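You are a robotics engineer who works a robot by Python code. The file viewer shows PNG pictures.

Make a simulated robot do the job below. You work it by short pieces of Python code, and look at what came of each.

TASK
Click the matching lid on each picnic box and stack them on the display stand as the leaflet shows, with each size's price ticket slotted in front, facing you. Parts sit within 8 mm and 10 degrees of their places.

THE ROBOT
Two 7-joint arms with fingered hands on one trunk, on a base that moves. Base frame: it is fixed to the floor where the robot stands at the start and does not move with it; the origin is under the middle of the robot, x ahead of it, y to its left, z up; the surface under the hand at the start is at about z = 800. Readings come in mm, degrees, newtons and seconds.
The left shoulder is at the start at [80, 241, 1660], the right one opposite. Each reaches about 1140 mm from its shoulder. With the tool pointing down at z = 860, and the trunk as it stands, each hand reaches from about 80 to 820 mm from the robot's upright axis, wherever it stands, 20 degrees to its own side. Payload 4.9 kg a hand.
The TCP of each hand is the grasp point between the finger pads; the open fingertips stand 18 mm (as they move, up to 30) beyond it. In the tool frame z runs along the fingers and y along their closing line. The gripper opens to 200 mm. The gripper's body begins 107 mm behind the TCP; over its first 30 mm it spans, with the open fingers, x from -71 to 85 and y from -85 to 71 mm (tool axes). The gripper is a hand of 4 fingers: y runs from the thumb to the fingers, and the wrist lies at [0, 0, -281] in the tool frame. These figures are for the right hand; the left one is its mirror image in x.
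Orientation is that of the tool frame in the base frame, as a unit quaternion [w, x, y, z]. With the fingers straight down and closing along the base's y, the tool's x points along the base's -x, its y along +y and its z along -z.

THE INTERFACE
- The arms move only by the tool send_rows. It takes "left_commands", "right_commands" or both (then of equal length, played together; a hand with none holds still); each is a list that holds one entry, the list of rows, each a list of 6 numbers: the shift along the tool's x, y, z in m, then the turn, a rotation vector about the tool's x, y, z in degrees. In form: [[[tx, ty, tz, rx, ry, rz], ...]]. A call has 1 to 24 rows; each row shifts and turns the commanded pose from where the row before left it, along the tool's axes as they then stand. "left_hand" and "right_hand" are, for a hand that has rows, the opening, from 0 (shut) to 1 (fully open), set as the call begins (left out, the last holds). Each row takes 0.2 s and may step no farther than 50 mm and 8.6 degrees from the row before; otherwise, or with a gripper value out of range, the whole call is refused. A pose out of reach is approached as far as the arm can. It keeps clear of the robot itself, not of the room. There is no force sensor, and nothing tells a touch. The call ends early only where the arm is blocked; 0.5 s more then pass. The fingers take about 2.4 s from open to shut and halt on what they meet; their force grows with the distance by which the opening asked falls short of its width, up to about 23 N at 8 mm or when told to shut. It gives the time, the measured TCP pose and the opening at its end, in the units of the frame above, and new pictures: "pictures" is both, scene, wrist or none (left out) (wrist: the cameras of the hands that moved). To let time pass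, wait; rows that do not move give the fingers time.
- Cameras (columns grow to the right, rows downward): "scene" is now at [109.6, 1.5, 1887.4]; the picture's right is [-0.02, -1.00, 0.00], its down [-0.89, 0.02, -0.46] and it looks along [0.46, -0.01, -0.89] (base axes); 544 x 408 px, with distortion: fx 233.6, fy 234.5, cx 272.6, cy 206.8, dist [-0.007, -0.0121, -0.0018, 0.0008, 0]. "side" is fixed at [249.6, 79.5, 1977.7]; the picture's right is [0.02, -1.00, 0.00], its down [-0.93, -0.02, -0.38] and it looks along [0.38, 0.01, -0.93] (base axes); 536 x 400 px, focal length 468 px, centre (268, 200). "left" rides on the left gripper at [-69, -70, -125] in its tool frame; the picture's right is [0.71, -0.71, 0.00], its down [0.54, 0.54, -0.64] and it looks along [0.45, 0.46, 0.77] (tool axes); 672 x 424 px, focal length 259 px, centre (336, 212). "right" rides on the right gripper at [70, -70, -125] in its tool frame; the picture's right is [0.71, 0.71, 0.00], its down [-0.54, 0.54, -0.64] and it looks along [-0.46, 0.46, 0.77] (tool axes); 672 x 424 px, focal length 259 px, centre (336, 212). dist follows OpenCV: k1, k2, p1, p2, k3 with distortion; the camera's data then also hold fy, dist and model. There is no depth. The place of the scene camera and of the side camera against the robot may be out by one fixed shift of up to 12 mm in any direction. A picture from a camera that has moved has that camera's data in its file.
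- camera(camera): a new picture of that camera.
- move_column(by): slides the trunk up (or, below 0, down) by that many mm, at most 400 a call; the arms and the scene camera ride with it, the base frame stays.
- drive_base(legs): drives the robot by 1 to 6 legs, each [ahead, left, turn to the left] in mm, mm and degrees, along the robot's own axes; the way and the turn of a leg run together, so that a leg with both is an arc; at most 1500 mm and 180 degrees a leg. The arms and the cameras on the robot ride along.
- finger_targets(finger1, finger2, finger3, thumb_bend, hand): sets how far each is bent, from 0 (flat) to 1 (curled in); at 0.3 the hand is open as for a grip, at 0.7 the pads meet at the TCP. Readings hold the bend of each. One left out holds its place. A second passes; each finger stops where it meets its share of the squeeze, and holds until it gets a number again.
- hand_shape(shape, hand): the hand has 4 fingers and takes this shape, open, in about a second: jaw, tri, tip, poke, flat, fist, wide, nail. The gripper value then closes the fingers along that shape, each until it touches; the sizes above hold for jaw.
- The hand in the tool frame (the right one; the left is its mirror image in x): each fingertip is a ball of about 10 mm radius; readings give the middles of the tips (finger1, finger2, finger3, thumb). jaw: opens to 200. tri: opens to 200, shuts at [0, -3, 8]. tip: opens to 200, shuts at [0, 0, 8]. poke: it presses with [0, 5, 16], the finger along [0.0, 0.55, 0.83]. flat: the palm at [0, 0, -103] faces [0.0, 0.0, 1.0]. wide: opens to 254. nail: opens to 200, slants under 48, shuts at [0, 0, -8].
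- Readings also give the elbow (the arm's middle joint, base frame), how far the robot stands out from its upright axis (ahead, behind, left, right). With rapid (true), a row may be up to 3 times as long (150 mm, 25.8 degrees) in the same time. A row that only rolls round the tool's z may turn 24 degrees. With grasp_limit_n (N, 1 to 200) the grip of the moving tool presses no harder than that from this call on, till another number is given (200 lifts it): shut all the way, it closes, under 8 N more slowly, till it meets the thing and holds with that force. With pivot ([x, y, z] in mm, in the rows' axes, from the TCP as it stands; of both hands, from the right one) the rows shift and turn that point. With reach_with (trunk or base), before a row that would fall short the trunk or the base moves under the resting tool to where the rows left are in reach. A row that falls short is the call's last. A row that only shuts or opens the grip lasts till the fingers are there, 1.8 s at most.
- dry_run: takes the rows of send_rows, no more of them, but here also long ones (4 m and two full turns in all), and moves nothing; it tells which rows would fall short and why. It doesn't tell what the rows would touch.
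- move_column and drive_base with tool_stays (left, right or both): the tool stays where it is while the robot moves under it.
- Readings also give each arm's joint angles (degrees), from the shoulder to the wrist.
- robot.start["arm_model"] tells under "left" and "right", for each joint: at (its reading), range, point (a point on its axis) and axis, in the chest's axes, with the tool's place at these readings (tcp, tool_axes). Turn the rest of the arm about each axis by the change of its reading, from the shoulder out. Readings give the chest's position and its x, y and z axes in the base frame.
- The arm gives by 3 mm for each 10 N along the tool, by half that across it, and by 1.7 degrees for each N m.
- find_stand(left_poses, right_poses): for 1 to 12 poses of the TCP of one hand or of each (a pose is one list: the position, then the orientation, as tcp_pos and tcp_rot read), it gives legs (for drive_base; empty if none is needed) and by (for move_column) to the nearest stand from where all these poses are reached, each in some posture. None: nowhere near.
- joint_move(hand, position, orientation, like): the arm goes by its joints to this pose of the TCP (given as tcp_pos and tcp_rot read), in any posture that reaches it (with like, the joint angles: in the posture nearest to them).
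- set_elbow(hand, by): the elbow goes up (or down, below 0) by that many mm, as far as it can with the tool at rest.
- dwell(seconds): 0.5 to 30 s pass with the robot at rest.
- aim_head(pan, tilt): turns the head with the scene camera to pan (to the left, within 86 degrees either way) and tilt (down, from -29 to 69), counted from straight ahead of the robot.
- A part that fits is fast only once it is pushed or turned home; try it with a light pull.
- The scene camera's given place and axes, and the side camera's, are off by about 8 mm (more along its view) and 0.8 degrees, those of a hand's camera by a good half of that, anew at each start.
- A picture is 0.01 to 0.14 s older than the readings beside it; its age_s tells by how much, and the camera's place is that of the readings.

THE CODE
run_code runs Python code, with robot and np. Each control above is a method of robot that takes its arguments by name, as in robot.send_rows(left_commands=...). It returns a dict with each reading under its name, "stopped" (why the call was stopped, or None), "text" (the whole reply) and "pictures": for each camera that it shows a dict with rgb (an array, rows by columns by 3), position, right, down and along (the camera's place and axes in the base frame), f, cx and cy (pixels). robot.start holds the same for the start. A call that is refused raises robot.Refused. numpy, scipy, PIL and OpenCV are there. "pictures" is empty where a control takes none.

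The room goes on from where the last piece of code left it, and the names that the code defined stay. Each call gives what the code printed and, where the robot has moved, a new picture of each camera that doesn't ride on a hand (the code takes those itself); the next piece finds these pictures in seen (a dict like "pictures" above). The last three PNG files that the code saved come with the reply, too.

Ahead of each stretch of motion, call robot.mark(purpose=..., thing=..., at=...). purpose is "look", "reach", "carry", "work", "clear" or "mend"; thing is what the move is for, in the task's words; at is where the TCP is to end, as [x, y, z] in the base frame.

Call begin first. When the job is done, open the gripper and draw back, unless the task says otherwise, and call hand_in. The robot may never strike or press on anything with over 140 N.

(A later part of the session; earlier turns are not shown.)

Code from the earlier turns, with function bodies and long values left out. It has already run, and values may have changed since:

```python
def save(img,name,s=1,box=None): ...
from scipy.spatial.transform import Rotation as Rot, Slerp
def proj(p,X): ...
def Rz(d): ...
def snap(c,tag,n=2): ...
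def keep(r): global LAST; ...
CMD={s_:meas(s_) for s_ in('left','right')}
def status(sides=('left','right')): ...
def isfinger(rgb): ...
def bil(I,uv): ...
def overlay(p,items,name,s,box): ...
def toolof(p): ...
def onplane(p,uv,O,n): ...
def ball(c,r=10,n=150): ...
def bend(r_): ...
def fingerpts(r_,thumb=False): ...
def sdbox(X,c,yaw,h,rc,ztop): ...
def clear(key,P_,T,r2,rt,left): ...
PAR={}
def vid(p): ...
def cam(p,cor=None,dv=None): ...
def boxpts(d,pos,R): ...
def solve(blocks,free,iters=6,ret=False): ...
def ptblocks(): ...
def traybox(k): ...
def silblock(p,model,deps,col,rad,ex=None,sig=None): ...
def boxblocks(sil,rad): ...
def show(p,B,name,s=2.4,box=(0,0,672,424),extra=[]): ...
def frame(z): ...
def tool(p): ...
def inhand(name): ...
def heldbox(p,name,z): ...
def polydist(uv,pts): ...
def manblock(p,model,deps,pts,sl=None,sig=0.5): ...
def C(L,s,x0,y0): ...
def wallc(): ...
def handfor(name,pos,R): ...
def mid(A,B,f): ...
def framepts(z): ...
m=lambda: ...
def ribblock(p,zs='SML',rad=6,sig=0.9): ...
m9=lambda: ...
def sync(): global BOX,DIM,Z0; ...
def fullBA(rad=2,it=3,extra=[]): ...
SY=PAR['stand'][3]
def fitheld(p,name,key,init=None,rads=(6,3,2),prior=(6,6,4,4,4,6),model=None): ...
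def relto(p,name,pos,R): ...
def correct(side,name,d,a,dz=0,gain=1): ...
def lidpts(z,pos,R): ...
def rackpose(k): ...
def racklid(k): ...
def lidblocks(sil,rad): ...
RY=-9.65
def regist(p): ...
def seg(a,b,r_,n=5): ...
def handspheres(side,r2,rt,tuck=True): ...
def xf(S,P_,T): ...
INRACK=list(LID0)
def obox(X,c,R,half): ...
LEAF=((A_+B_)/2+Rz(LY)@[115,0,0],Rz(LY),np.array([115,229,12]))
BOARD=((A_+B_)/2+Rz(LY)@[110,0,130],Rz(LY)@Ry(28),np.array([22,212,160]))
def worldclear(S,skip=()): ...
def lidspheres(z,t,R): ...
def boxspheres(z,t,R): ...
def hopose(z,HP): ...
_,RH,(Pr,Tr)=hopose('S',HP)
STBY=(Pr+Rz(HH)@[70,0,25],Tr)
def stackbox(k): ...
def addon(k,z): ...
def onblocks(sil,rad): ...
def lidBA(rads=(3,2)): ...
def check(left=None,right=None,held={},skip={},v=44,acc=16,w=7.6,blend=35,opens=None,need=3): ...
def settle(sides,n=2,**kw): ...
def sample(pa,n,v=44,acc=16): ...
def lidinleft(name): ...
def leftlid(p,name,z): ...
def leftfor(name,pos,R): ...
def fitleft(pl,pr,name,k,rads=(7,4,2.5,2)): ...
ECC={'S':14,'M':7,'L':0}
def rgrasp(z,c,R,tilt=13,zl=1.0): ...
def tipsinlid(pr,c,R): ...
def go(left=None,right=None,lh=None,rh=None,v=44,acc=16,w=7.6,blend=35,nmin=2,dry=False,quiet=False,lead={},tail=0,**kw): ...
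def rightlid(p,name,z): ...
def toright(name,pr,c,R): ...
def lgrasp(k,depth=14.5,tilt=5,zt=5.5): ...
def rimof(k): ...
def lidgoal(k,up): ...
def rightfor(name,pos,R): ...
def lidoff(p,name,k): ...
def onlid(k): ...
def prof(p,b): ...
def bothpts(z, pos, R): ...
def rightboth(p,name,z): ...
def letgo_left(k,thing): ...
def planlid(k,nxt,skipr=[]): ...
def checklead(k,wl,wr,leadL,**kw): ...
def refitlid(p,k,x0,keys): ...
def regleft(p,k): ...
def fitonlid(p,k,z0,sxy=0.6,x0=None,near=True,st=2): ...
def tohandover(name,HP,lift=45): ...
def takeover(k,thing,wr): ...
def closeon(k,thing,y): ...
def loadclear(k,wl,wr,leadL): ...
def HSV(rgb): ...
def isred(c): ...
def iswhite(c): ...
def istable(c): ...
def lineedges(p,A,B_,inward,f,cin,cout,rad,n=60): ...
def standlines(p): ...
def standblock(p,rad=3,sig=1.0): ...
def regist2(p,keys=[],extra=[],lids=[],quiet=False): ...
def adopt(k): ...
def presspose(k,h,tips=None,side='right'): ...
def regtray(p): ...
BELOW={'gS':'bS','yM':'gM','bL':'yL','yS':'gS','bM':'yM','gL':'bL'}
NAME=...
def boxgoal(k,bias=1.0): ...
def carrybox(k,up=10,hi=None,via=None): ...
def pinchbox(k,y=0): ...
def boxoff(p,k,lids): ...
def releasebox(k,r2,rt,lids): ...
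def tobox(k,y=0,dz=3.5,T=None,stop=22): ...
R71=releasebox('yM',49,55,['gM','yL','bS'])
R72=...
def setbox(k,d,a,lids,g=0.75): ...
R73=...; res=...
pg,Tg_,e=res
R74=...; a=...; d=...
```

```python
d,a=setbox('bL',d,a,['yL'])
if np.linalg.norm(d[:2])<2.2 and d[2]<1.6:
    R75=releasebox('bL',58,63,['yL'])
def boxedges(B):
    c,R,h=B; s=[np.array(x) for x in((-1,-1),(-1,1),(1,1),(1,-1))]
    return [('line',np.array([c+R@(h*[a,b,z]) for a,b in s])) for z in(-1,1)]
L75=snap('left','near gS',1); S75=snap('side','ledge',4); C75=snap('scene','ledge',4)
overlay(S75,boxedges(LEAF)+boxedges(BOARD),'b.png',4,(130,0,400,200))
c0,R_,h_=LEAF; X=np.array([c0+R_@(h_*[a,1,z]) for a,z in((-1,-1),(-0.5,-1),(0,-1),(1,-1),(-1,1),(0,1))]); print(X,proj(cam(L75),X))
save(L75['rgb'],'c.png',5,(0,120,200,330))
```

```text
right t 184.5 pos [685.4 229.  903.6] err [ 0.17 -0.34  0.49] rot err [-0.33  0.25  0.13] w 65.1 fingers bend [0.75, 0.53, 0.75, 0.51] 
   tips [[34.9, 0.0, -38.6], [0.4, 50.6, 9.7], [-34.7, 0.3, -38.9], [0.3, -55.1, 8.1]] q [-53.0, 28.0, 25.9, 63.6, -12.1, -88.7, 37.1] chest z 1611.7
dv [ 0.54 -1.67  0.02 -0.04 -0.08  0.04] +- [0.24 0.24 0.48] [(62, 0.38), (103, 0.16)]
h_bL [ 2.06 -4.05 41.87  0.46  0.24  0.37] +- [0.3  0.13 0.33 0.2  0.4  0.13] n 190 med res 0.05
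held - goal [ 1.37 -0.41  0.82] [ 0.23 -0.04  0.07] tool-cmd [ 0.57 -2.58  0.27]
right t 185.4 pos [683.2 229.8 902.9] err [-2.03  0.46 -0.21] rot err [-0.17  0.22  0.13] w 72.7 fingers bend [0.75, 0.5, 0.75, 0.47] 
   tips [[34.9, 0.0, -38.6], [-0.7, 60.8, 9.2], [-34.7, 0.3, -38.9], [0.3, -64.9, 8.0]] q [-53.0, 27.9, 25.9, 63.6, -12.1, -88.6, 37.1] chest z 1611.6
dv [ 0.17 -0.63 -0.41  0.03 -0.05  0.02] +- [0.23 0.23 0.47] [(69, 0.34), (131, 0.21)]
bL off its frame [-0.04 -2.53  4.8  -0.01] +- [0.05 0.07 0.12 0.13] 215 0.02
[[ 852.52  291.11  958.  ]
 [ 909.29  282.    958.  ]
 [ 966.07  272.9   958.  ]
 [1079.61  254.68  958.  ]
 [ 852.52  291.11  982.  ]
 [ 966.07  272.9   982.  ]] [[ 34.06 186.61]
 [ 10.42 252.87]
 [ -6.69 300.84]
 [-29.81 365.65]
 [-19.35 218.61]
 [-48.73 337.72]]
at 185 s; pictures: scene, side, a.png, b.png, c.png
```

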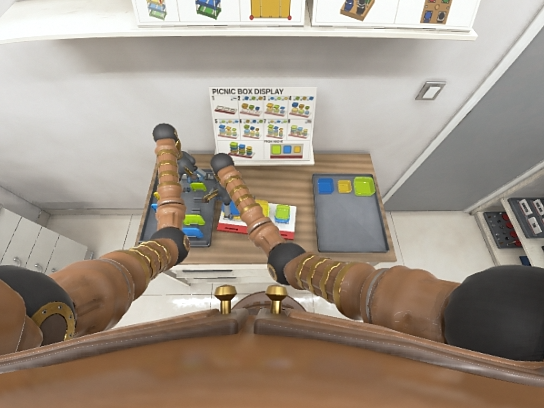

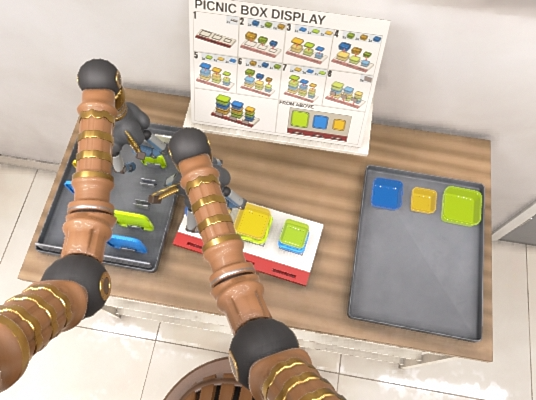

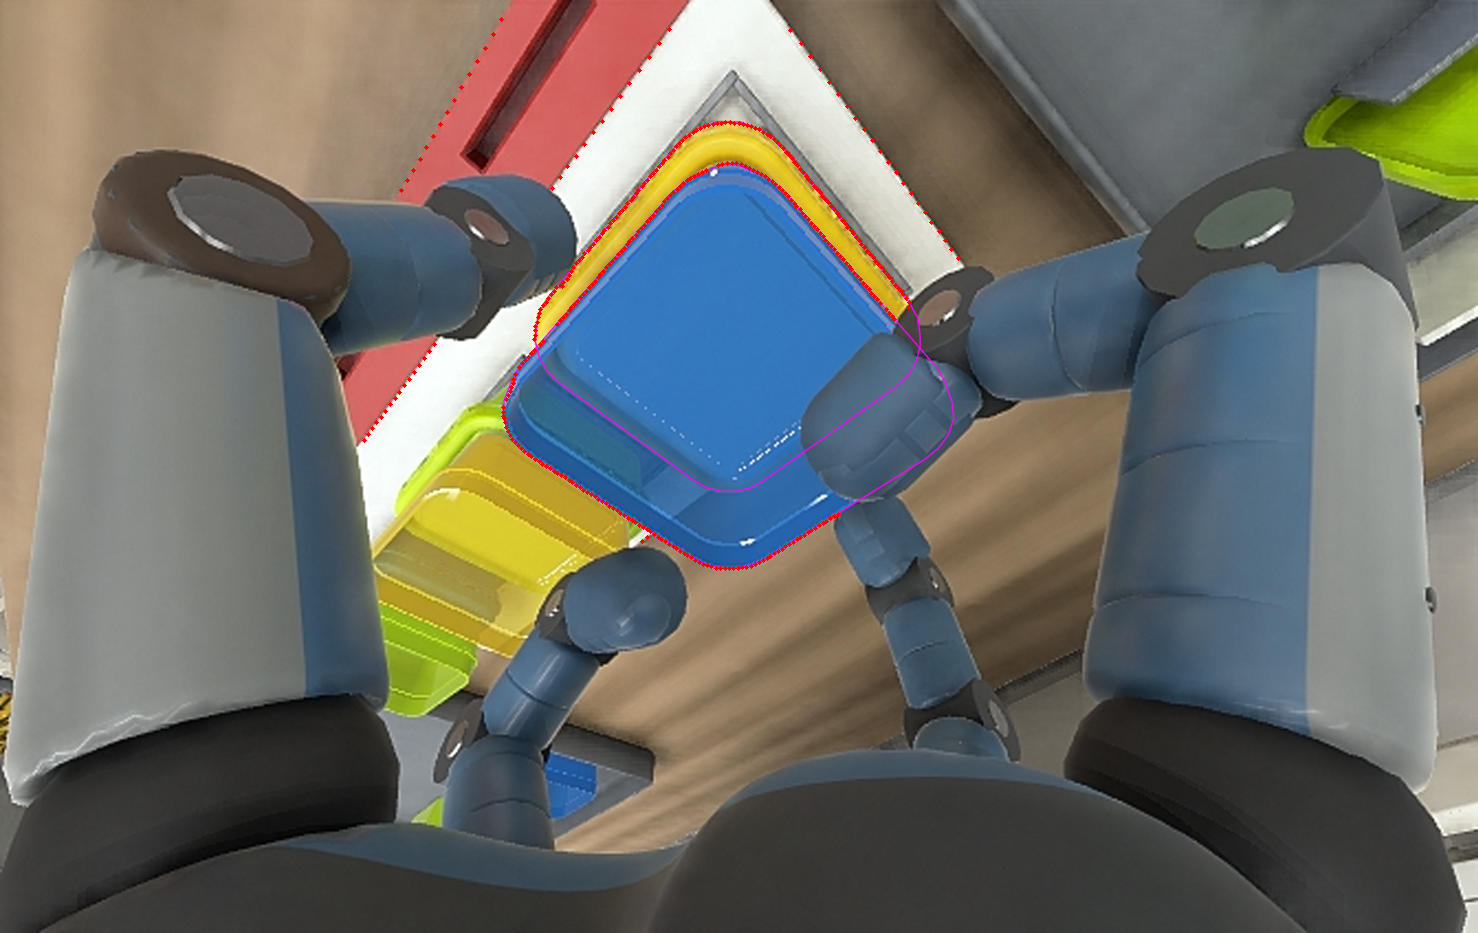

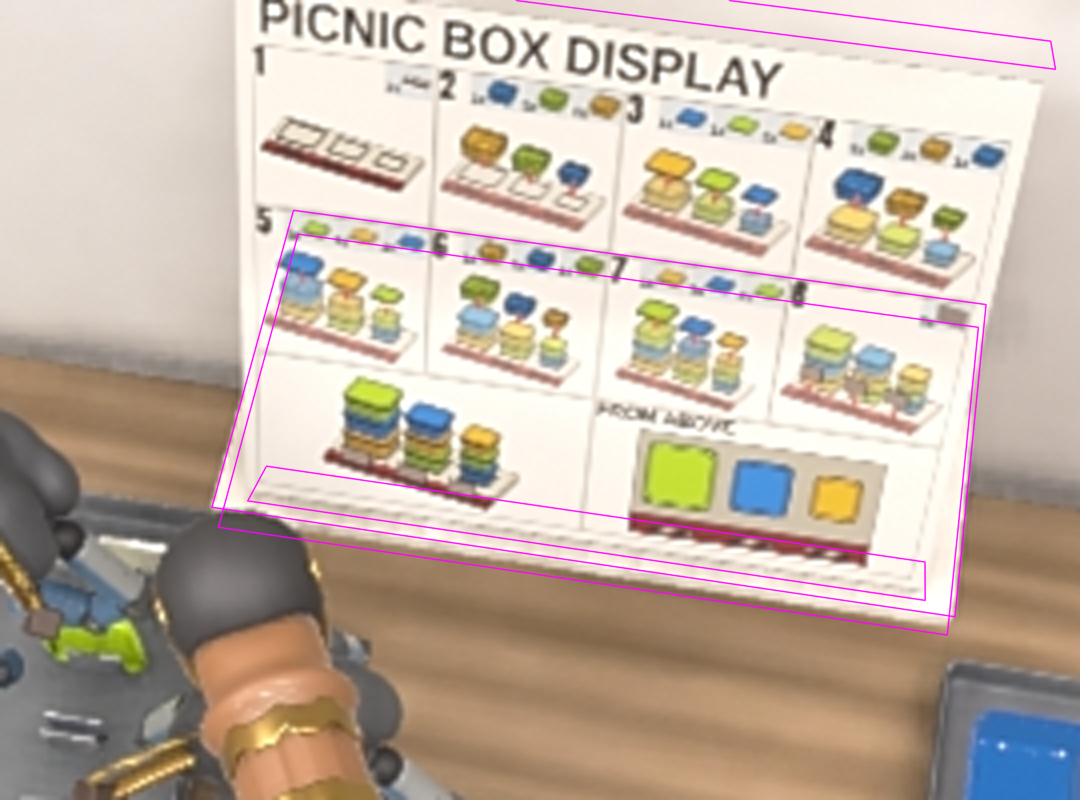

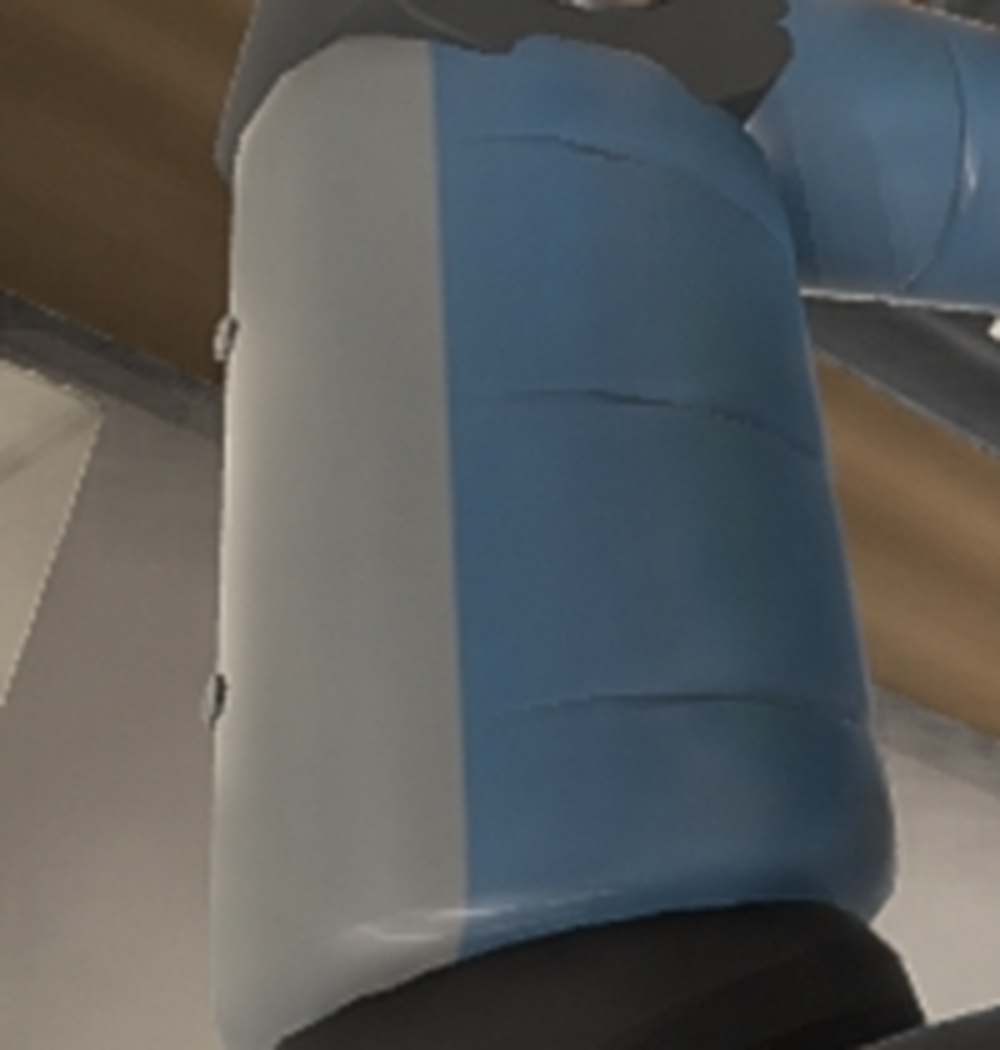

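```python
HP=[635,165,1025]; STBY=(np.array([672.1,104.,1058.]),STBY[1])
Pg,Tg=lgrasp('gS'); p0,T0=CMD['right']
wl=[(Pg+Rz(RY)@[-2,0,0]+[0,0,30],Tg)]; wr=[(p0+[0,0,50],T0),STBY]
ok=check(left=wl,right=wr,skip={'right':['L']},blend=25) and go(left=wl,right=wr,blend=25,dry=True)
if ok:
    robot.mark(purpose='reach',thing='green small lid',at=Pg.round().tolist())
    go(left=wl,right=wr,blend=25,lead={'right':[(p0+[0,0,10],T0)]},tail=1)
    keep(robot.finger_targets(finger2=bend(35),hand='right')); status(['right'])
    L76=snap('left','pre gS',1); R76=snap('right','standby2',1)
    B,e=regleft(L76,'gS'); show(L76,B,'a.png',2)
    B=regist2(R76,[]); OB=onblocks([(R76,k) for k in('gS','yM','bL')],2.5); show(R76,B+OB,'b.png',2.2)
```

```text
8 rows {'left': (10.0, 'lid_gS', 6.5), 'right': (35.6, 'stackM', 0.5), 'hands': (40.1, '((92), (60))', 2)}
8 rows: in reach
left t 188.4 pos [838.1 378.6 895. ] err [ 2.29 -0.99  0.17] rot err [ 0.28 -0.22 -0.19] w 46.3 fingers bend [0.75, 0.66, 0.75, 0.63] 
   tips [[-34.7, -0.3, -37.7], [-0.1, 19.7, 8.4], [34.2, -0.2, -39.1], [-0.1, -24.6, 6.2]] q [3.9, 30.2, 6.2, 56.6, -4.1, -91.1, -9.3] chest z 1609.4
right t 188.4 pos [ 670.5  107.1 1058.5] err [-1.6  3.1  0.5] rot err [-0.23 -0.12  0.04] w 72.2 fingers bend [0.75, 0.5, 0.75, 0.48] 
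   tips [[34.9, 0.0, -38.6], [-0.3, 60.6, 8.9], [-34.7, 0.3, -38.9], [0.1, -64.6, 8.6]] q [-43.9, 21.6, 21.1, 94.3, -8.6, -114.0, -9.0] chest z 1609.4
right t 189.4 pos [ 670.5  107.1 1058.5] err [-1.6  3.1  0.5] rot err [-0.23 -0.12  0.04] w 72.0 fingers bend [0.75, 0.59, 0.75, 0.48] 
   tips [[34.9, 0.0, -38.6], [-0.2, 37.9, 8.8], [-34.7, 0.3, -38.9], [0.1, -64.6, 8.6]] q [-43.9, 21.6, 21.1, 94.3, -8.6, -114.0, -9.0] chest z 1609.4
dv [ 0.6   0.53 -0.84  0.03 -0.09 -0.  ] [(32, 0.24), (86, 0.21), (91, 0.2), (58, 0.25)] tool-cmd [ 3.46 -0.01  1.82] tips in lid [array([-46.1 , -16.72,  27.04]), array([-52.57, -16.59, -16.84])]
dv [ 0.2  -0.18  0.05 -0.03 -0.02  0.02] +- [0.44 0.5  0.61] [(48, 0.09)]
at 189 s; pictures: scene, side, a.png, b.png
```

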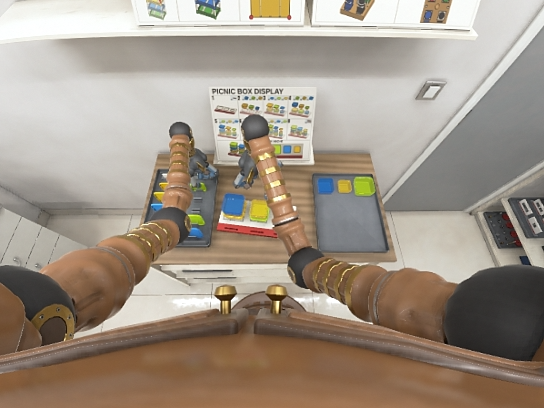

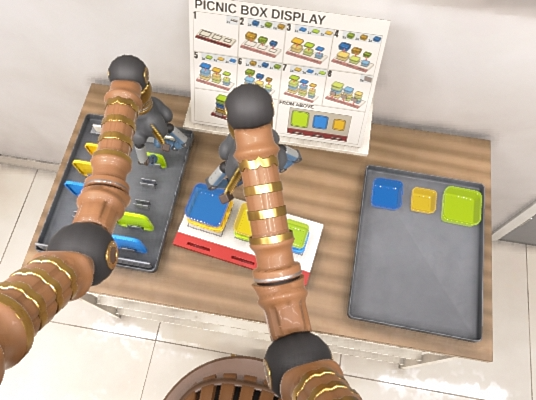

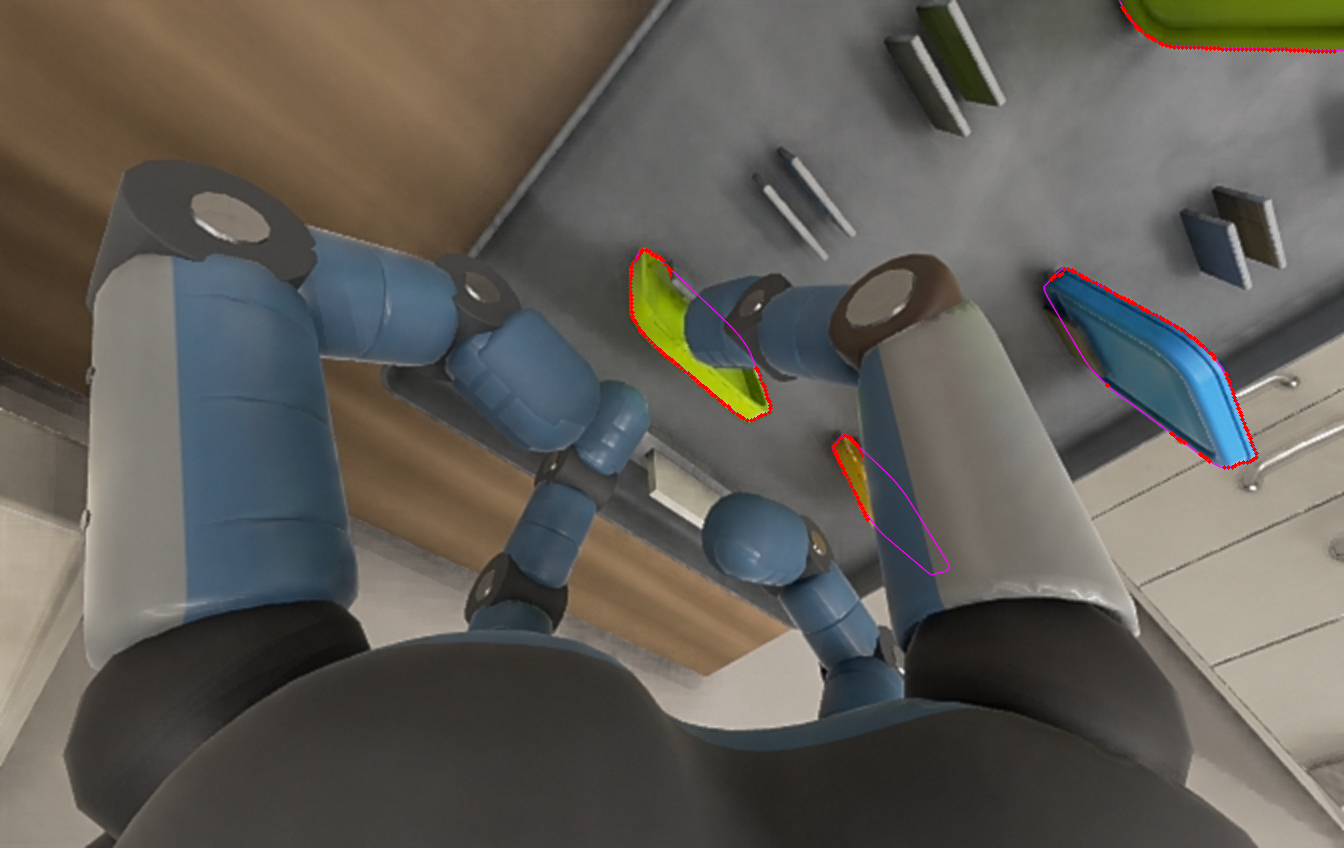

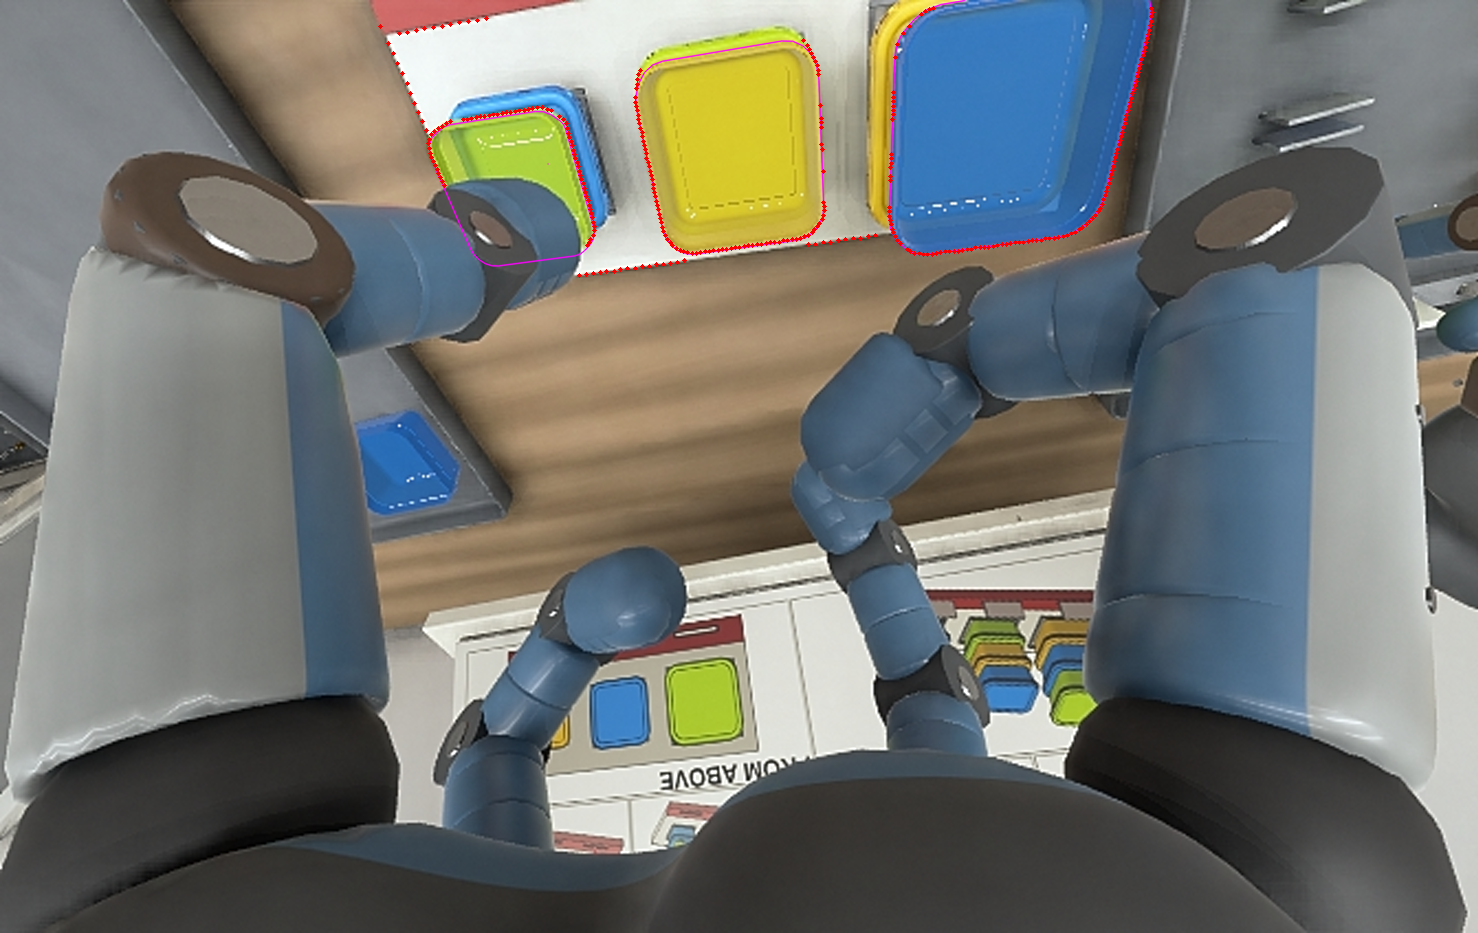

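```python
def stackBA(views,keys,lids=[]):
    for rad in(2.5,1.8):
        B=onblocks(views,rad); vs=[]
        for p,_ in views:
            if not any(p is v for v in vs): vs.append(p)
        B+=[b for p in vs for b in[standblock(p,rad+1)]+[silblock(p,lambda k=k:onlid(k),['ol_'+k],k[0],rad) for q,k in lids if q is p] if b]
        sd=solve(B,['on_'+k for k in keys]+[vid(p) for p in vs],4)
    for k in keys: print(k,'off its frame',PAR['on_'+k]-np.r_[frame(k[1])[:2],rimof(BELOW[k])[0][2],SY],sd['on_'+k])
    return B
_=stackBA([(R71,'yM'),(R72,'yM'),(R73,'yM'),(R73,'gS'),(R74,'yM'),(R75,'yM'),(R75,'bL'),(R76,'gS'),(R76,'yM'),(R76,'bL')],['gS','yM','bL'],[(R71,'gM'),(R71,'bS'),(R71,'yL'),(R73,'bS'),(R72,'bS'),(R75,'yL'),(R74,'yL'),(R76,'bS')])
def pinchlid(k):
    robot.mark(purpose='reach',thing=NAME[k]+' lid',at=CMD['left'][0].round().tolist())
    keep(robot.finger_targets(finger2=0.73,thumb_bend=0.685,hand='left')); status(['left'])
    p=snap('left','grip '+k,1); h=PAR['ldim_'+k[1]][0]
    bl=fitheld(p,'l_'+k,k,[h-18,-6,h-7.5,-4,-1.5,0],model=lambda:leftlid(p,'l_'+k,k[1]),rads=(6,3,2))
    show(p,[bl],'c.png',4,(240,100,460,290)); INRACK.remove(k)
    return np.median(np.abs(bl[0]()))<0.6 and np.abs(PAR['l_'+k][3:]).max()<12 and abs(PAR['l_'+k][2]-h+7.5)<4
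Pg,Tg=lgrasp('gS')
go(left=[(Pg+Rz(RY)@[-2,0,0]+[0,0,-1],Tg)],acc=10)
ok=pinchlid('gS')
x=PAR['l_gS'].copy()
wl=tohandover('l_gS',HP,lift=34); p0,T0=CMD['left']; wl[1]=(p0+[-60,15,75],mid(T0,wl[-1][1],0.1)); t,Ro=lidinleft('l_gS')
ok=ok and check(left=wl,held={'left':lidspheres('S',t,Ro)},blend=20,need=8) and go(left=wl,blend=20,dry=True); print(ok)
```

```text
gS off its frame [-0.26  1.51  4.19 -0.2 ] [0.11 0.15 0.25 0.24]
yM off its frame [-3.45  1.33  3.95  0.31] [0.09 0.1  0.15 0.18]
bL off its frame [ 0.11 -2.62  3.78  0.04] [0.09 0.1  0.22 0.12]
left t 190.5 pos [837.2 378.7 865.4] err [ 1.39 -0.89  1.57] rot err [ 0.13 -0.05 -0.26] w 46.3 fingers bend [0.75, 0.66, 0.75, 0.63] 
   tips [[-34.7, -0.3, -37.7], [-0.1, 19.7, 8.4], [34.2, -0.2, -39.1], [-0.1, -24.6, 6.2]] q [4.3, 31.3, 6.1, 50.5, -4.2, -86.1, -9.2] chest z 1609.4
left t 191.8 pos [837.7 379.1 864.7] err [ 1.89 -0.49  0.87] rot err [ 0.11 -0.21 -0.35] w 42.2 fingers bend [0.75, 0.72, 0.75, 0.68] 
   tips [[-34.7, -0.3, -37.7], [-0.2, 5.2, 4.3], [34.2, -0.2, -39.1], [-0.2, -11.9, 4.7]] q [4.3, 31.3, 6.1, 50.3, -4.2, -86.0, -9.2] chest z 1609.4
l_gS [16.3  -5.28 25.54 -5.21 -1.34  0.38] +- [0.32 0.27 0.57 0.25 0.57 0.22] n 102 med res 0.18
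17 rows {'left': (13.7, 'leaflet', 0.5), 'hands': (33.7, '((12), (57))', 17), 'left load': (29.3, 'table', 1.5)}
17 rows: in reach
True
at 192 s; pictures: scene, side, c.png
```

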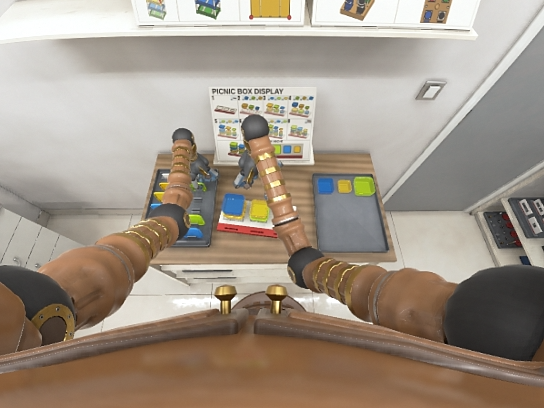

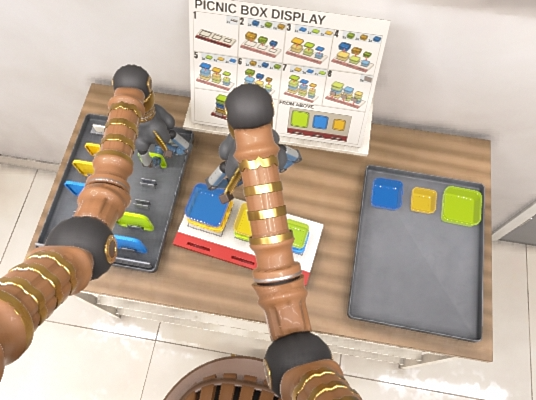

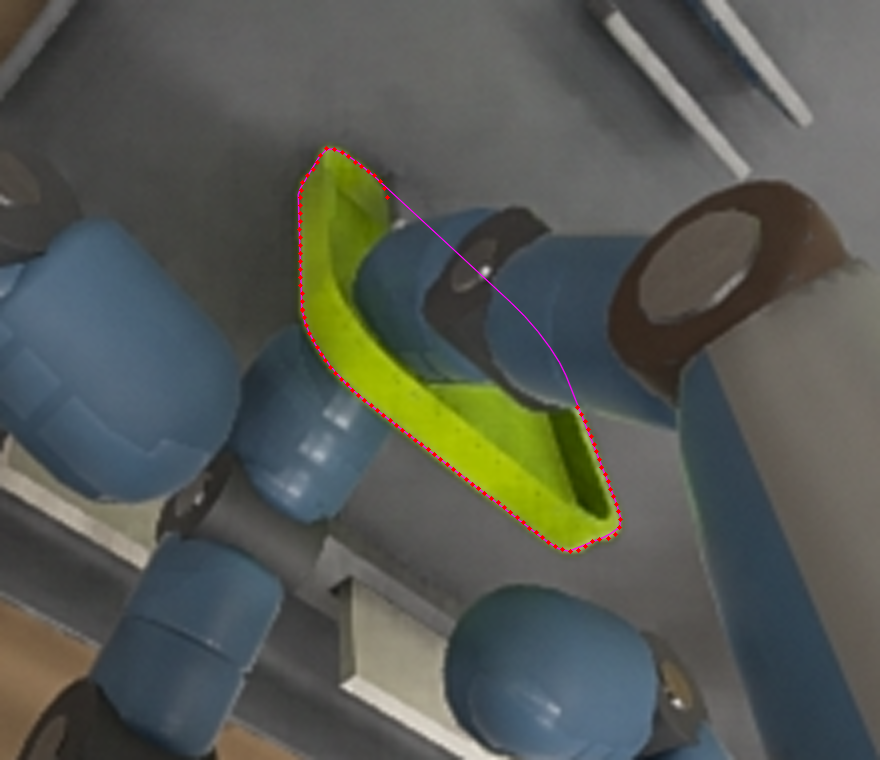

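```python
def atho(k):
    pl=snap('left','ho '+k,1); pr=snap('right','ho '+k,1)
    B,c,R=fitleft(pl,pr,'l_'+k,k,rads=(10,7,4,2.5,2))
    print(c,np.degrees(Rot.from_matrix(R@RH.T).as_rotvec()),'right tool-cmd',tool(pr)[0]-CMD['right'][0])
    Pr,Tr=rgrasp(k[1],c,R,zl=2.0); Pr=Pr+[-0.7,-0.8,0.8]; wr=[(Pr+R@[10,0,14],Tr),(Pr,Tr)]; rc=PAR['ldim_'+k[1]][0]+9
    ok=check(right=wr,blend=12,acc=12,need=5) and check(right=wr,blend=12,acc=12,opens={'left':[6,11],'right':[rc-ECC[k[1]],rc+ECC[k[1]]]},need=5)
    show(pl,B,'a.png',4,(200,60,480,300)); show(pr,B,'b.png',3,(240,0,600,260))
    return ok and max(np.median(np.abs(b[0]())) for b in B)<0.6 and len(B)==2,wr
p0,T0=CMD['left']
robot.mark(purpose='carry',thing='green small lid',at=wl[-1][0].round().tolist())
go(left=wl[1:],blend=20,tail=1,lead={'left':[(p0+[0,0,12],T0),(p0+[0,0,30],T0)]})
ok,wr=atho('gS'); print(ok)
```

```text
left t 196.3 pos [ 611.4  181.3 1033.9] err [ 0.81 -1.5   1.22] rot err [ 0.14 -0.13 -0.31] w 41.2 fingers bend [0.75, 0.72, 0.75, 0.68] 
   tips [[-34.7, -0.3, -37.7], [0.1, 6.7, 4.7], [34.2, -0.2, -39.1], [-0.5, -11.6, 5.2]] q [7.1, -14.6, 7.2, 92.2, 94.7, -74.0, -102.5] chest z 1611.3
l_gS [15.82 -4.81 26.82 -1.16 -1.56 -1.07] +- [0.58 0.6  0.76 0.24 0.28 0.25] [(103, np.float64(0.25)), (122, np.float64(0.21))] [ 0.06  0.99 -0.51 -0.01  0.02  0.03] [-0.06 -1.    0.55 -0.04 -0.01 -0.01]
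[ 635.51  164.24 1027.63] [-0.94  1.2  -0.5 ] right tool-cmd [-0.96  0.91  0.92]
5 rows {'right': (116.8, 'stackL', 5), 'hands': (8.5, '((10), (52))', 5)}
5 rows {'right': (117.1, 'stackL', 5), 'hands': (8.5, '((10), (52))', 5)}
True
at 196 s; pictures: scene, side, a.png, b.png
```

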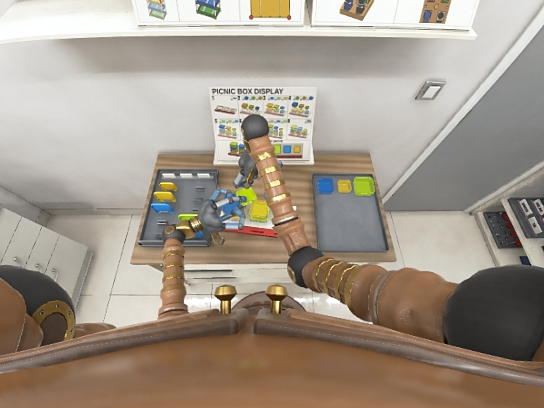

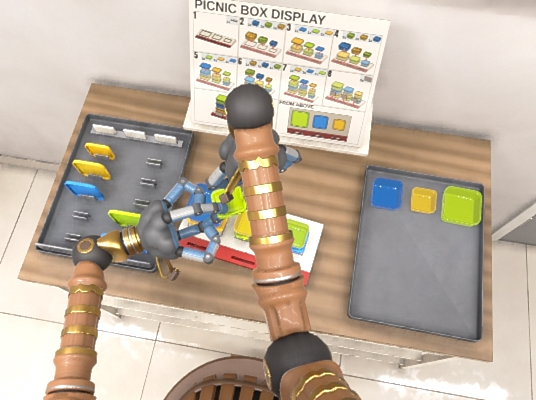

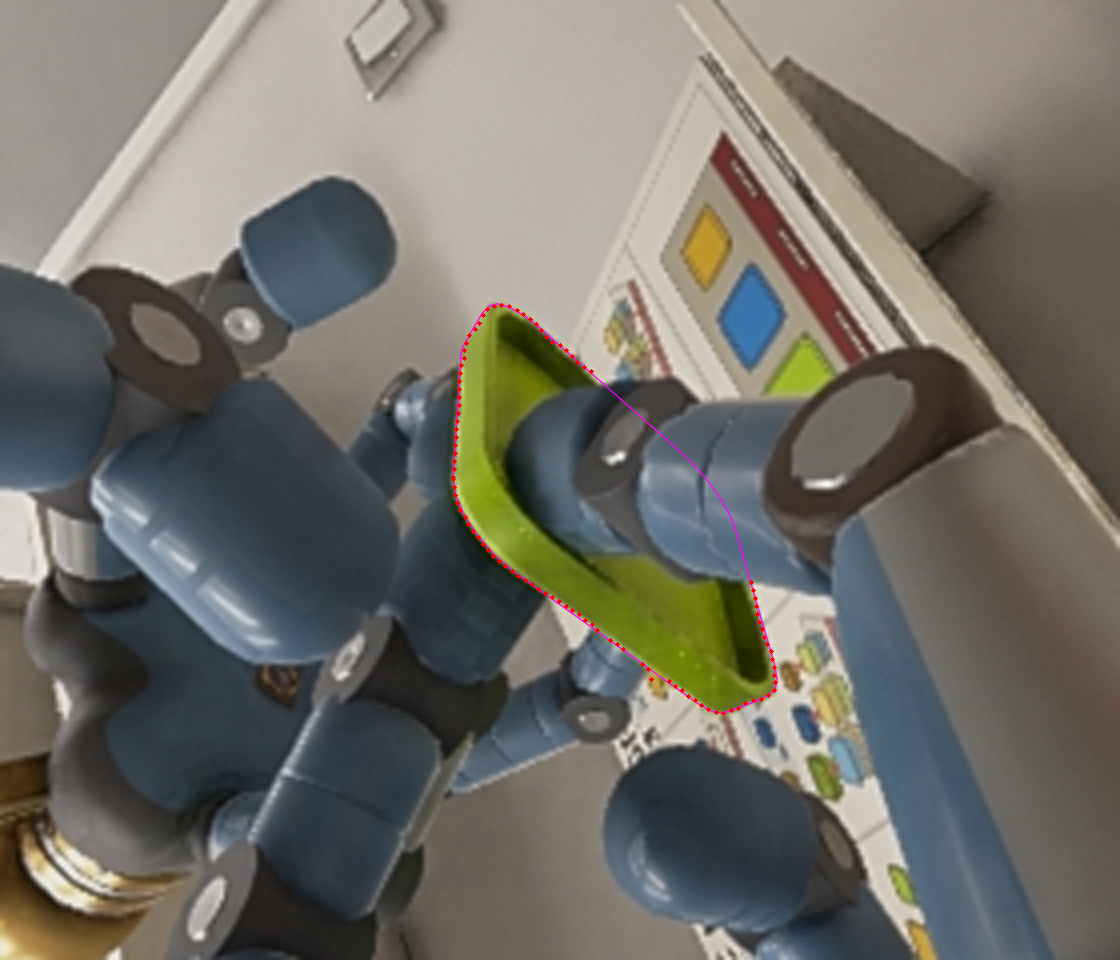

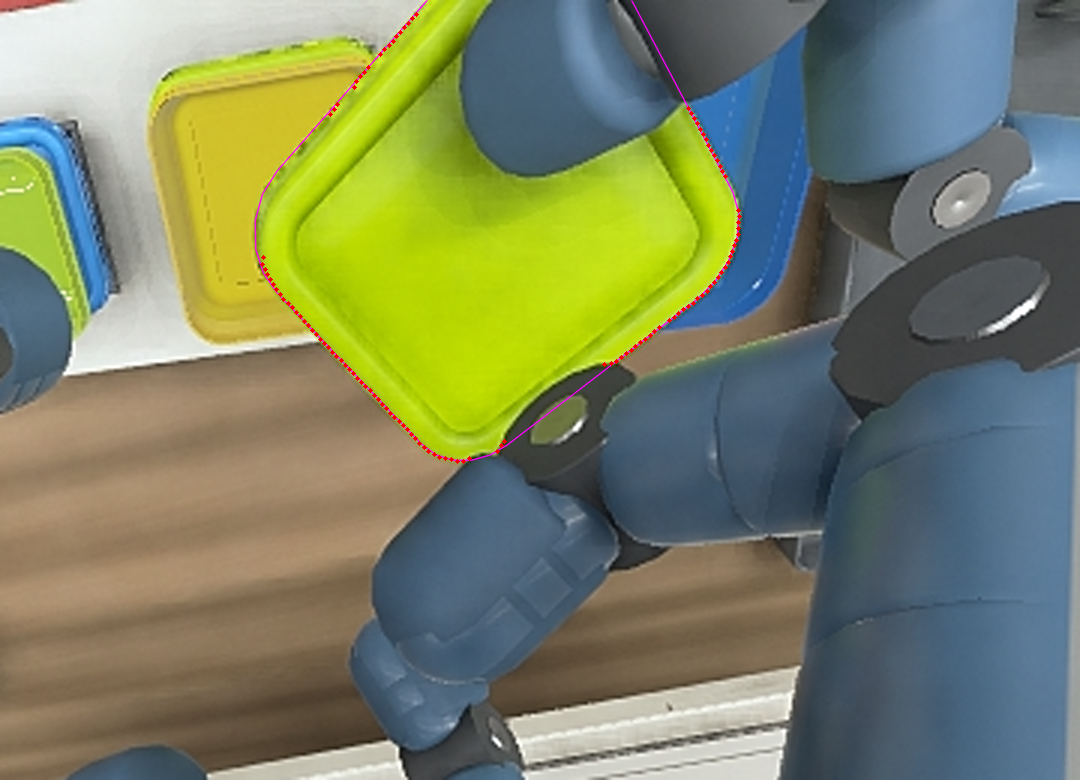

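```python
ok=takeover('gS','green small lid',wr)
if ok:
    Pp,Tp,leadL,wl=planlid('gS','yM'); pr_,Tr=CMD['right']
    wr=[(pr_+[0,-60,-12],mid(Tr,Tp,0.3)),(Pp+[0,0,40],Tp),(Pp,Tp)]
    ok=checklead('gS',wl,wr,leadL) and loadclear('gS',wl,wr,leadL)>2; print(ok)
```

```text
right t 197.8 pos [ 648.7  168.9 1037. ] err [-0.11  2.33 -0.88] rot err [-0.39 -0.06  0.17] w 71.9 fingers bend [0.75, 0.6, 0.75, 0.48] 
   tips [[34.9, 0.0, -38.6], [-0.4, 35.2, 8.1], [-34.7, 0.3, -38.9], [0.1, -64.6, 8.6]] q [-46.8, 22.1, 24.8, 90.0, 3.0, -112.7, -4.3] chest z 1611.3
l_gS [15.81 -5.23 25.63 -1.42 -1.38 -1.19] +- [0.59 0.64 0.87 0.26 0.31 0.27] [(92, np.float64(0.38)), (107, np.float64(0.11))] [-0.12  0.84 -0.62  0.01  0.02  0.03] [ 0.11 -0.82  0.62 -0.05 -0.02 -0.01]
lid in right [  1.35 -14.1   10.69] [  0.07 -12.64  -0.09] tips in lid [array([ 2.35, 49.29,  2.19]), array([  1.59, -50.51,   1.71])]
right t 198.9 pos [ 648.5  168.8 1037.1] err [-0.31  2.23 -0.78] rot err [-0.39 -0.06  0.17] w 65.2 fingers bend [0.75, 0.61, 0.75, 0.53] 
   tips [[34.9, 0.0, -38.6], [0.1, 30.5, 12.4], [-34.7, 0.3, -38.9], [0.3, -54.7, 8.3]] q [-46.7, 22.1, 24.8, 90.1, 3.1, -112.7, -4.3] chest z 1611.3
l_gS [15.74 -6.74 25.16  1.38 -1.19 -3.17] +- [0.63 0.64 0.9  0.27 0.32 0.28] [(85, np.float64(0.43)), (95, np.float64(0.18))] [ 0.01  0.78 -0.67  0.01  0.03  0.02] [ 0.   -0.78  0.66 -0.04 -0.01 -0.01]
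lid in right [  1.06 -13.07  12.65] [ 2.09 -9.88 -0.1 ] tips in lid [array([ 1.2 , 43.53,  1.66]), array([  1.29, -41.76,   2.65])]
half width 42.64648765487629 want 42.43539972721544
left t 199.8 pos [ 611.4  181.3 1034.1] err [ 0.81 -1.5   1.42] rot err [ 0.22 -0.11 -0.32] w 46.3 fingers bend [0.75, 0.67, 0.75, 0.63] 
   tips [[-34.7, -0.3, -37.7], [-0.2, 18.3, 7.0], [34.2, -0.2, -39.1], [-0.3, -25.3, 4.0]] q [7.1, -14.7, 7.2, 92.3, 94.6, -74.0, -102.4] chest z 1611.3
right t 199.8 pos [ 648.7  168.8 1037. ] err [-0.11  2.23 -0.88] rot err [-0.39 -0.06  0.17] w 64.4 fingers bend [0.75, 0.6, 0.75, 0.53] 
   tips [[34.9, 0.0, -38.6], [-1.1, 31.2, 12.1], [-34.7, 0.3, -38.9], [0.4, -54.4, 8.3]] q [-46.7, 22.1, 24.8, 90.0, 3.1, -112.7, -4.3] chest z 1611.3
l_gS [17.46 -7.35 25.14 -0.21 -1.24 -3.57] +- [0.66 0.64 0.93 0.29 0.36 0.25] [(81, np.float64(0.24)), (86, np.float64(0.19))] [-0.05  0.7  -0.56  0.01  0.02  0.02] [ 0.07 -0.69  0.56 -0.04 -0.02 -0.01]
lid in right [  0.88 -12.38  12.48] [  2.51 -11.49   0.01] tips in lid [array([ 2.2 , 43.53,  1.87]), array([  1.13, -42.16,   2.17])]
r_gS [  0.88 -12.38  12.48   2.51 -11.49   0.01]
left tips in lid [array([-17.65, -19.61,  24.55]), array([-20.83, -17.06, -18.96])]
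18 rows {'left': (15.1, 'lid_yM', 18), 'right': (6.1, 'stackS', 18), 'hands': (8.7, '((9), (52))', 0.5), 'right load': (6.3, 'stackS', 18)}
19 rows: in reach
lid to left hand [  5.  34.  67.  96. 126. 158. 186. 212. 237. 260. 285. 311. 338. 366. 392. 409. 414. 418.]
True
at 200 s; pictures: scene, side, a.png, b.png
```

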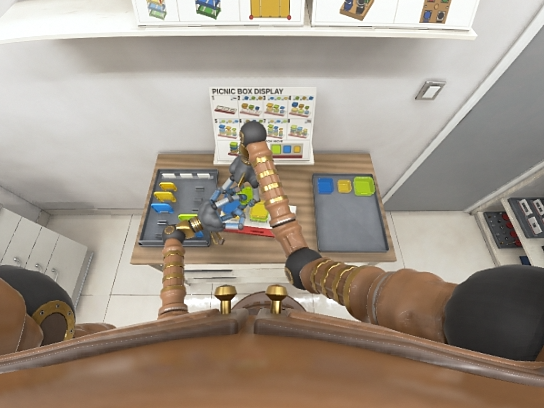

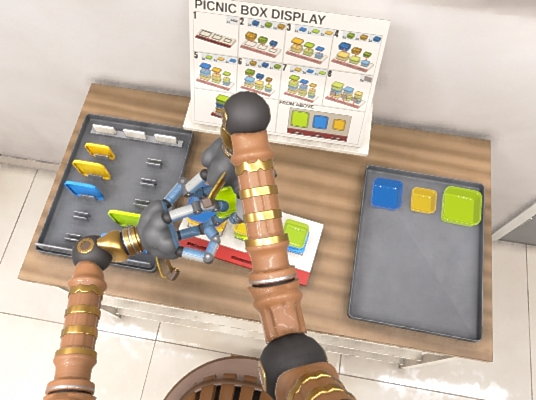

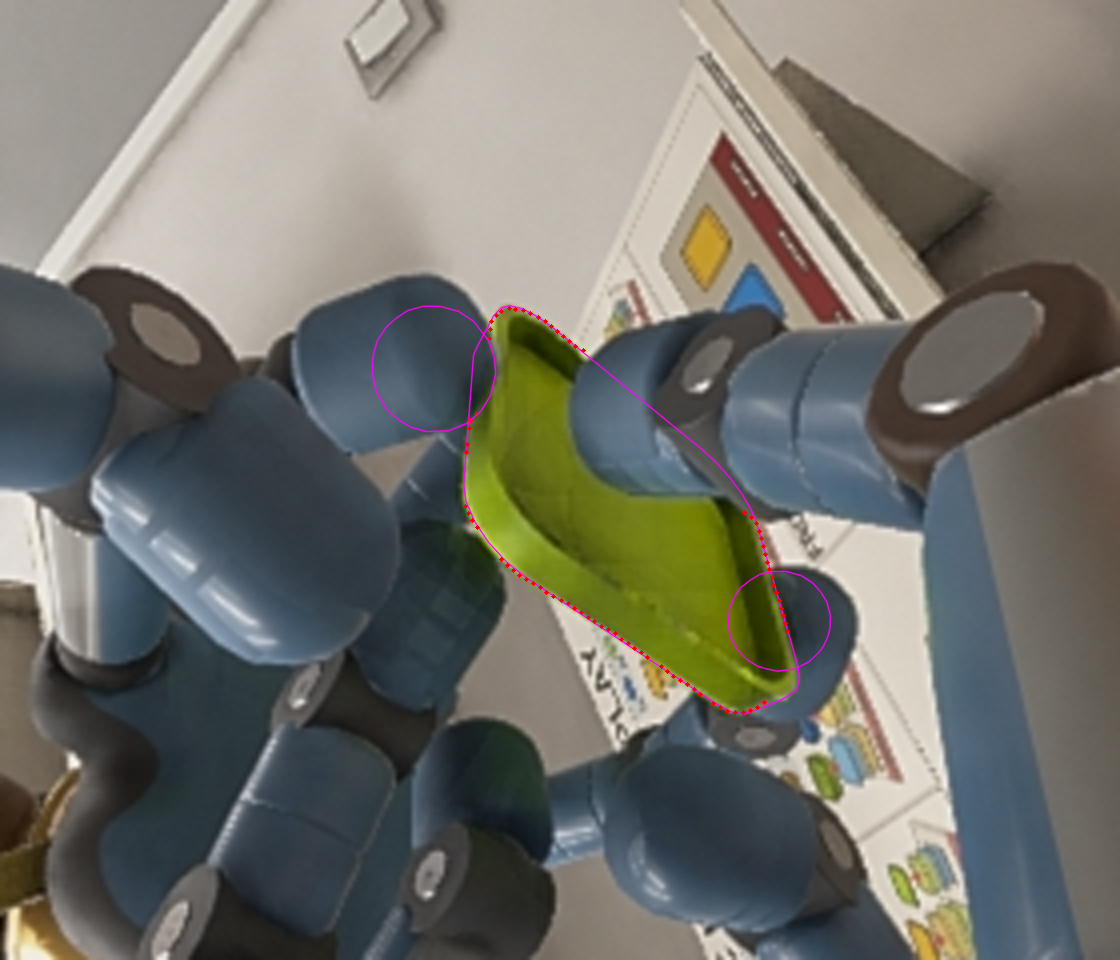

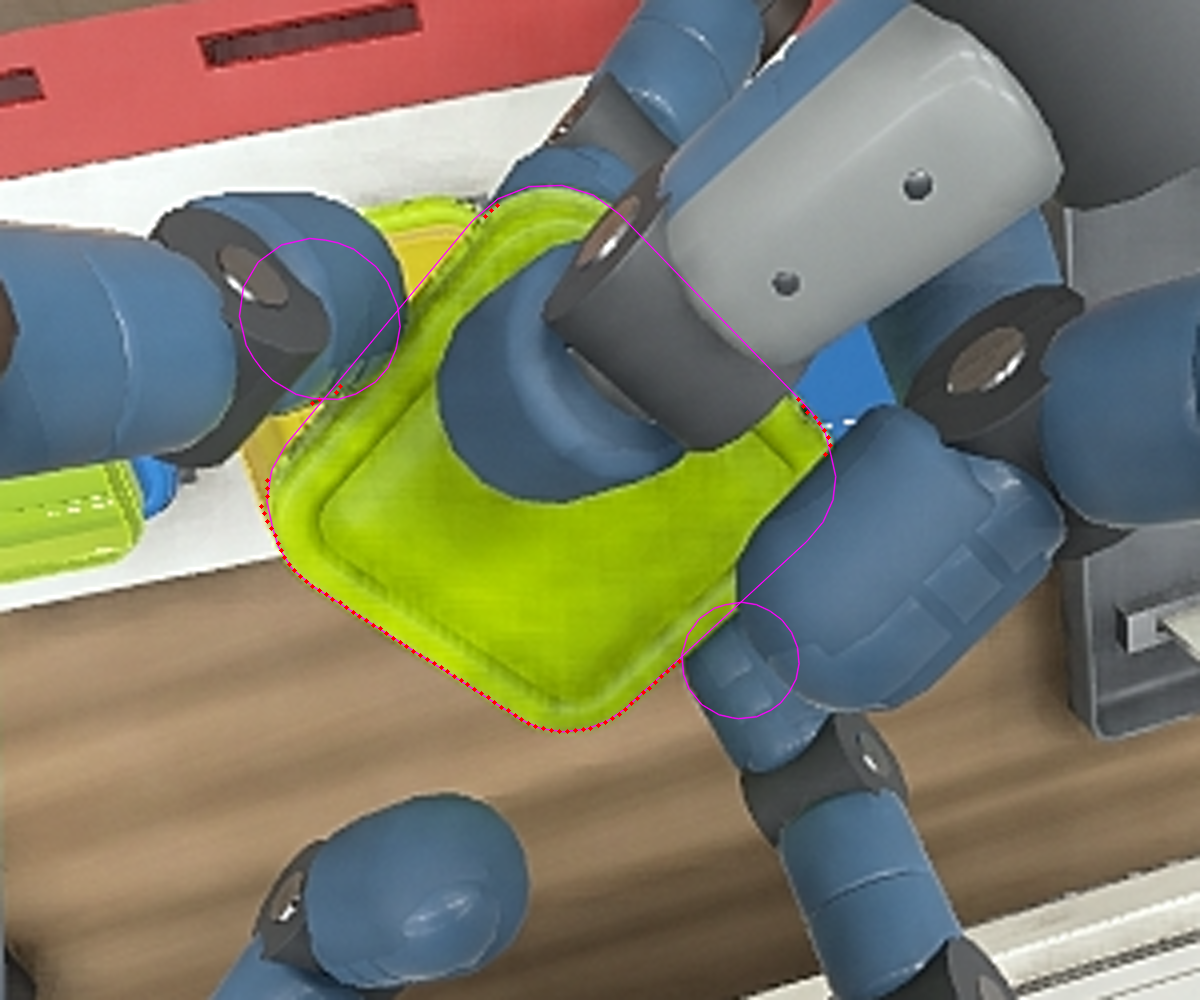

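```python
def overbox(k,keys=[],lids=[],name='a.png'):
    p=snap('right','lid over '+k,1); B=regist2(p,keys,lids=lids); bh=refitlid(p,k,PAR['r_'+k].copy(),None); d,a=lidoff(p,'r_'+k,k)
    show(p,B+[bh],name,3,(170,0,672,320),extra=[('hull',stackbox(k))]); return p,d,a
robot.mark(purpose='carry',thing='green small lid',at=(Pp-[0,0,13]).round().tolist())
go(left=wl,right=wr,lead={'left':leadL},blend=25,tail=2)
R77,d,a=overbox('gS',['yM'],['bS']); L77=snap('left','pre yM',1); B,e=regleft(L77,'yM'); show(L77,B,'b.png',2)
save(R77['rgb'],'c.png',6,(220,70,420,270))
```

```text
left t 204.5 pos [803.7 529.2 916.8] err [ 2.59 -0.59  0.42] rot err [ 0.02 -0.28 -0.51] w 46.3 fingers bend [0.75, 0.66, 0.75, 0.63] 
   tips [[-34.7, -0.3, -37.7], [0.2, 19.8, 8.3], [34.2, -0.2, -39.1], [-0.5, -24.5, 6.0]] q [11.2, 26.5, 15.4, 66.1, -8.9, -95.8, -25.9] chest z 1610.9
right t 204.5 pos [623.7   7.5 911.4] err [0.06 1.06 0.7 ] rot err [-0.36 -0.06  0.2 ] w 64.4 fingers bend [0.75, 0.6, 0.75, 0.53] 
   tips [[34.9, 0.0, -38.6], [-1.1, 31.2, 12.1], [-34.7, 0.3, -38.9], [0.4, -54.4, 8.3]] q [-43.7, 4.7, 32.3, 94.6, 7.1, -92.4, 19.5] chest z 1610.9
dv [ 0.42 -0.32  0.63 -0.05  0.02  0.07] +- [0.25 0.24 0.23] [(45, 0.4), (102, 0.03), (36, 1.49)]
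r_gS [  0.32 -12.94  12.37   2.84 -11.4    0.07] change [-0.56 -0.55 -0.11  0.34  0.09  0.06] 113 0.16
lid - rim [ 1.08 -0.42 13.73] [-0.29  0.41  0.27] tool-cmd [1.84 0.12 1.29]
dv [ 0.93 -0.04  0.46  0.01 -0.07 -0.06] [(44, 0.2), (90, 0.22), (64, 0.01)] tool-cmd [5.54 0.18 2.12] tips in lid [array([-60.55, -23.7 ,  30.98]), array([-66.59, -24.12, -12.97])]
at 204 s; pictures: scene, side, a.png, b.png, c.png
```

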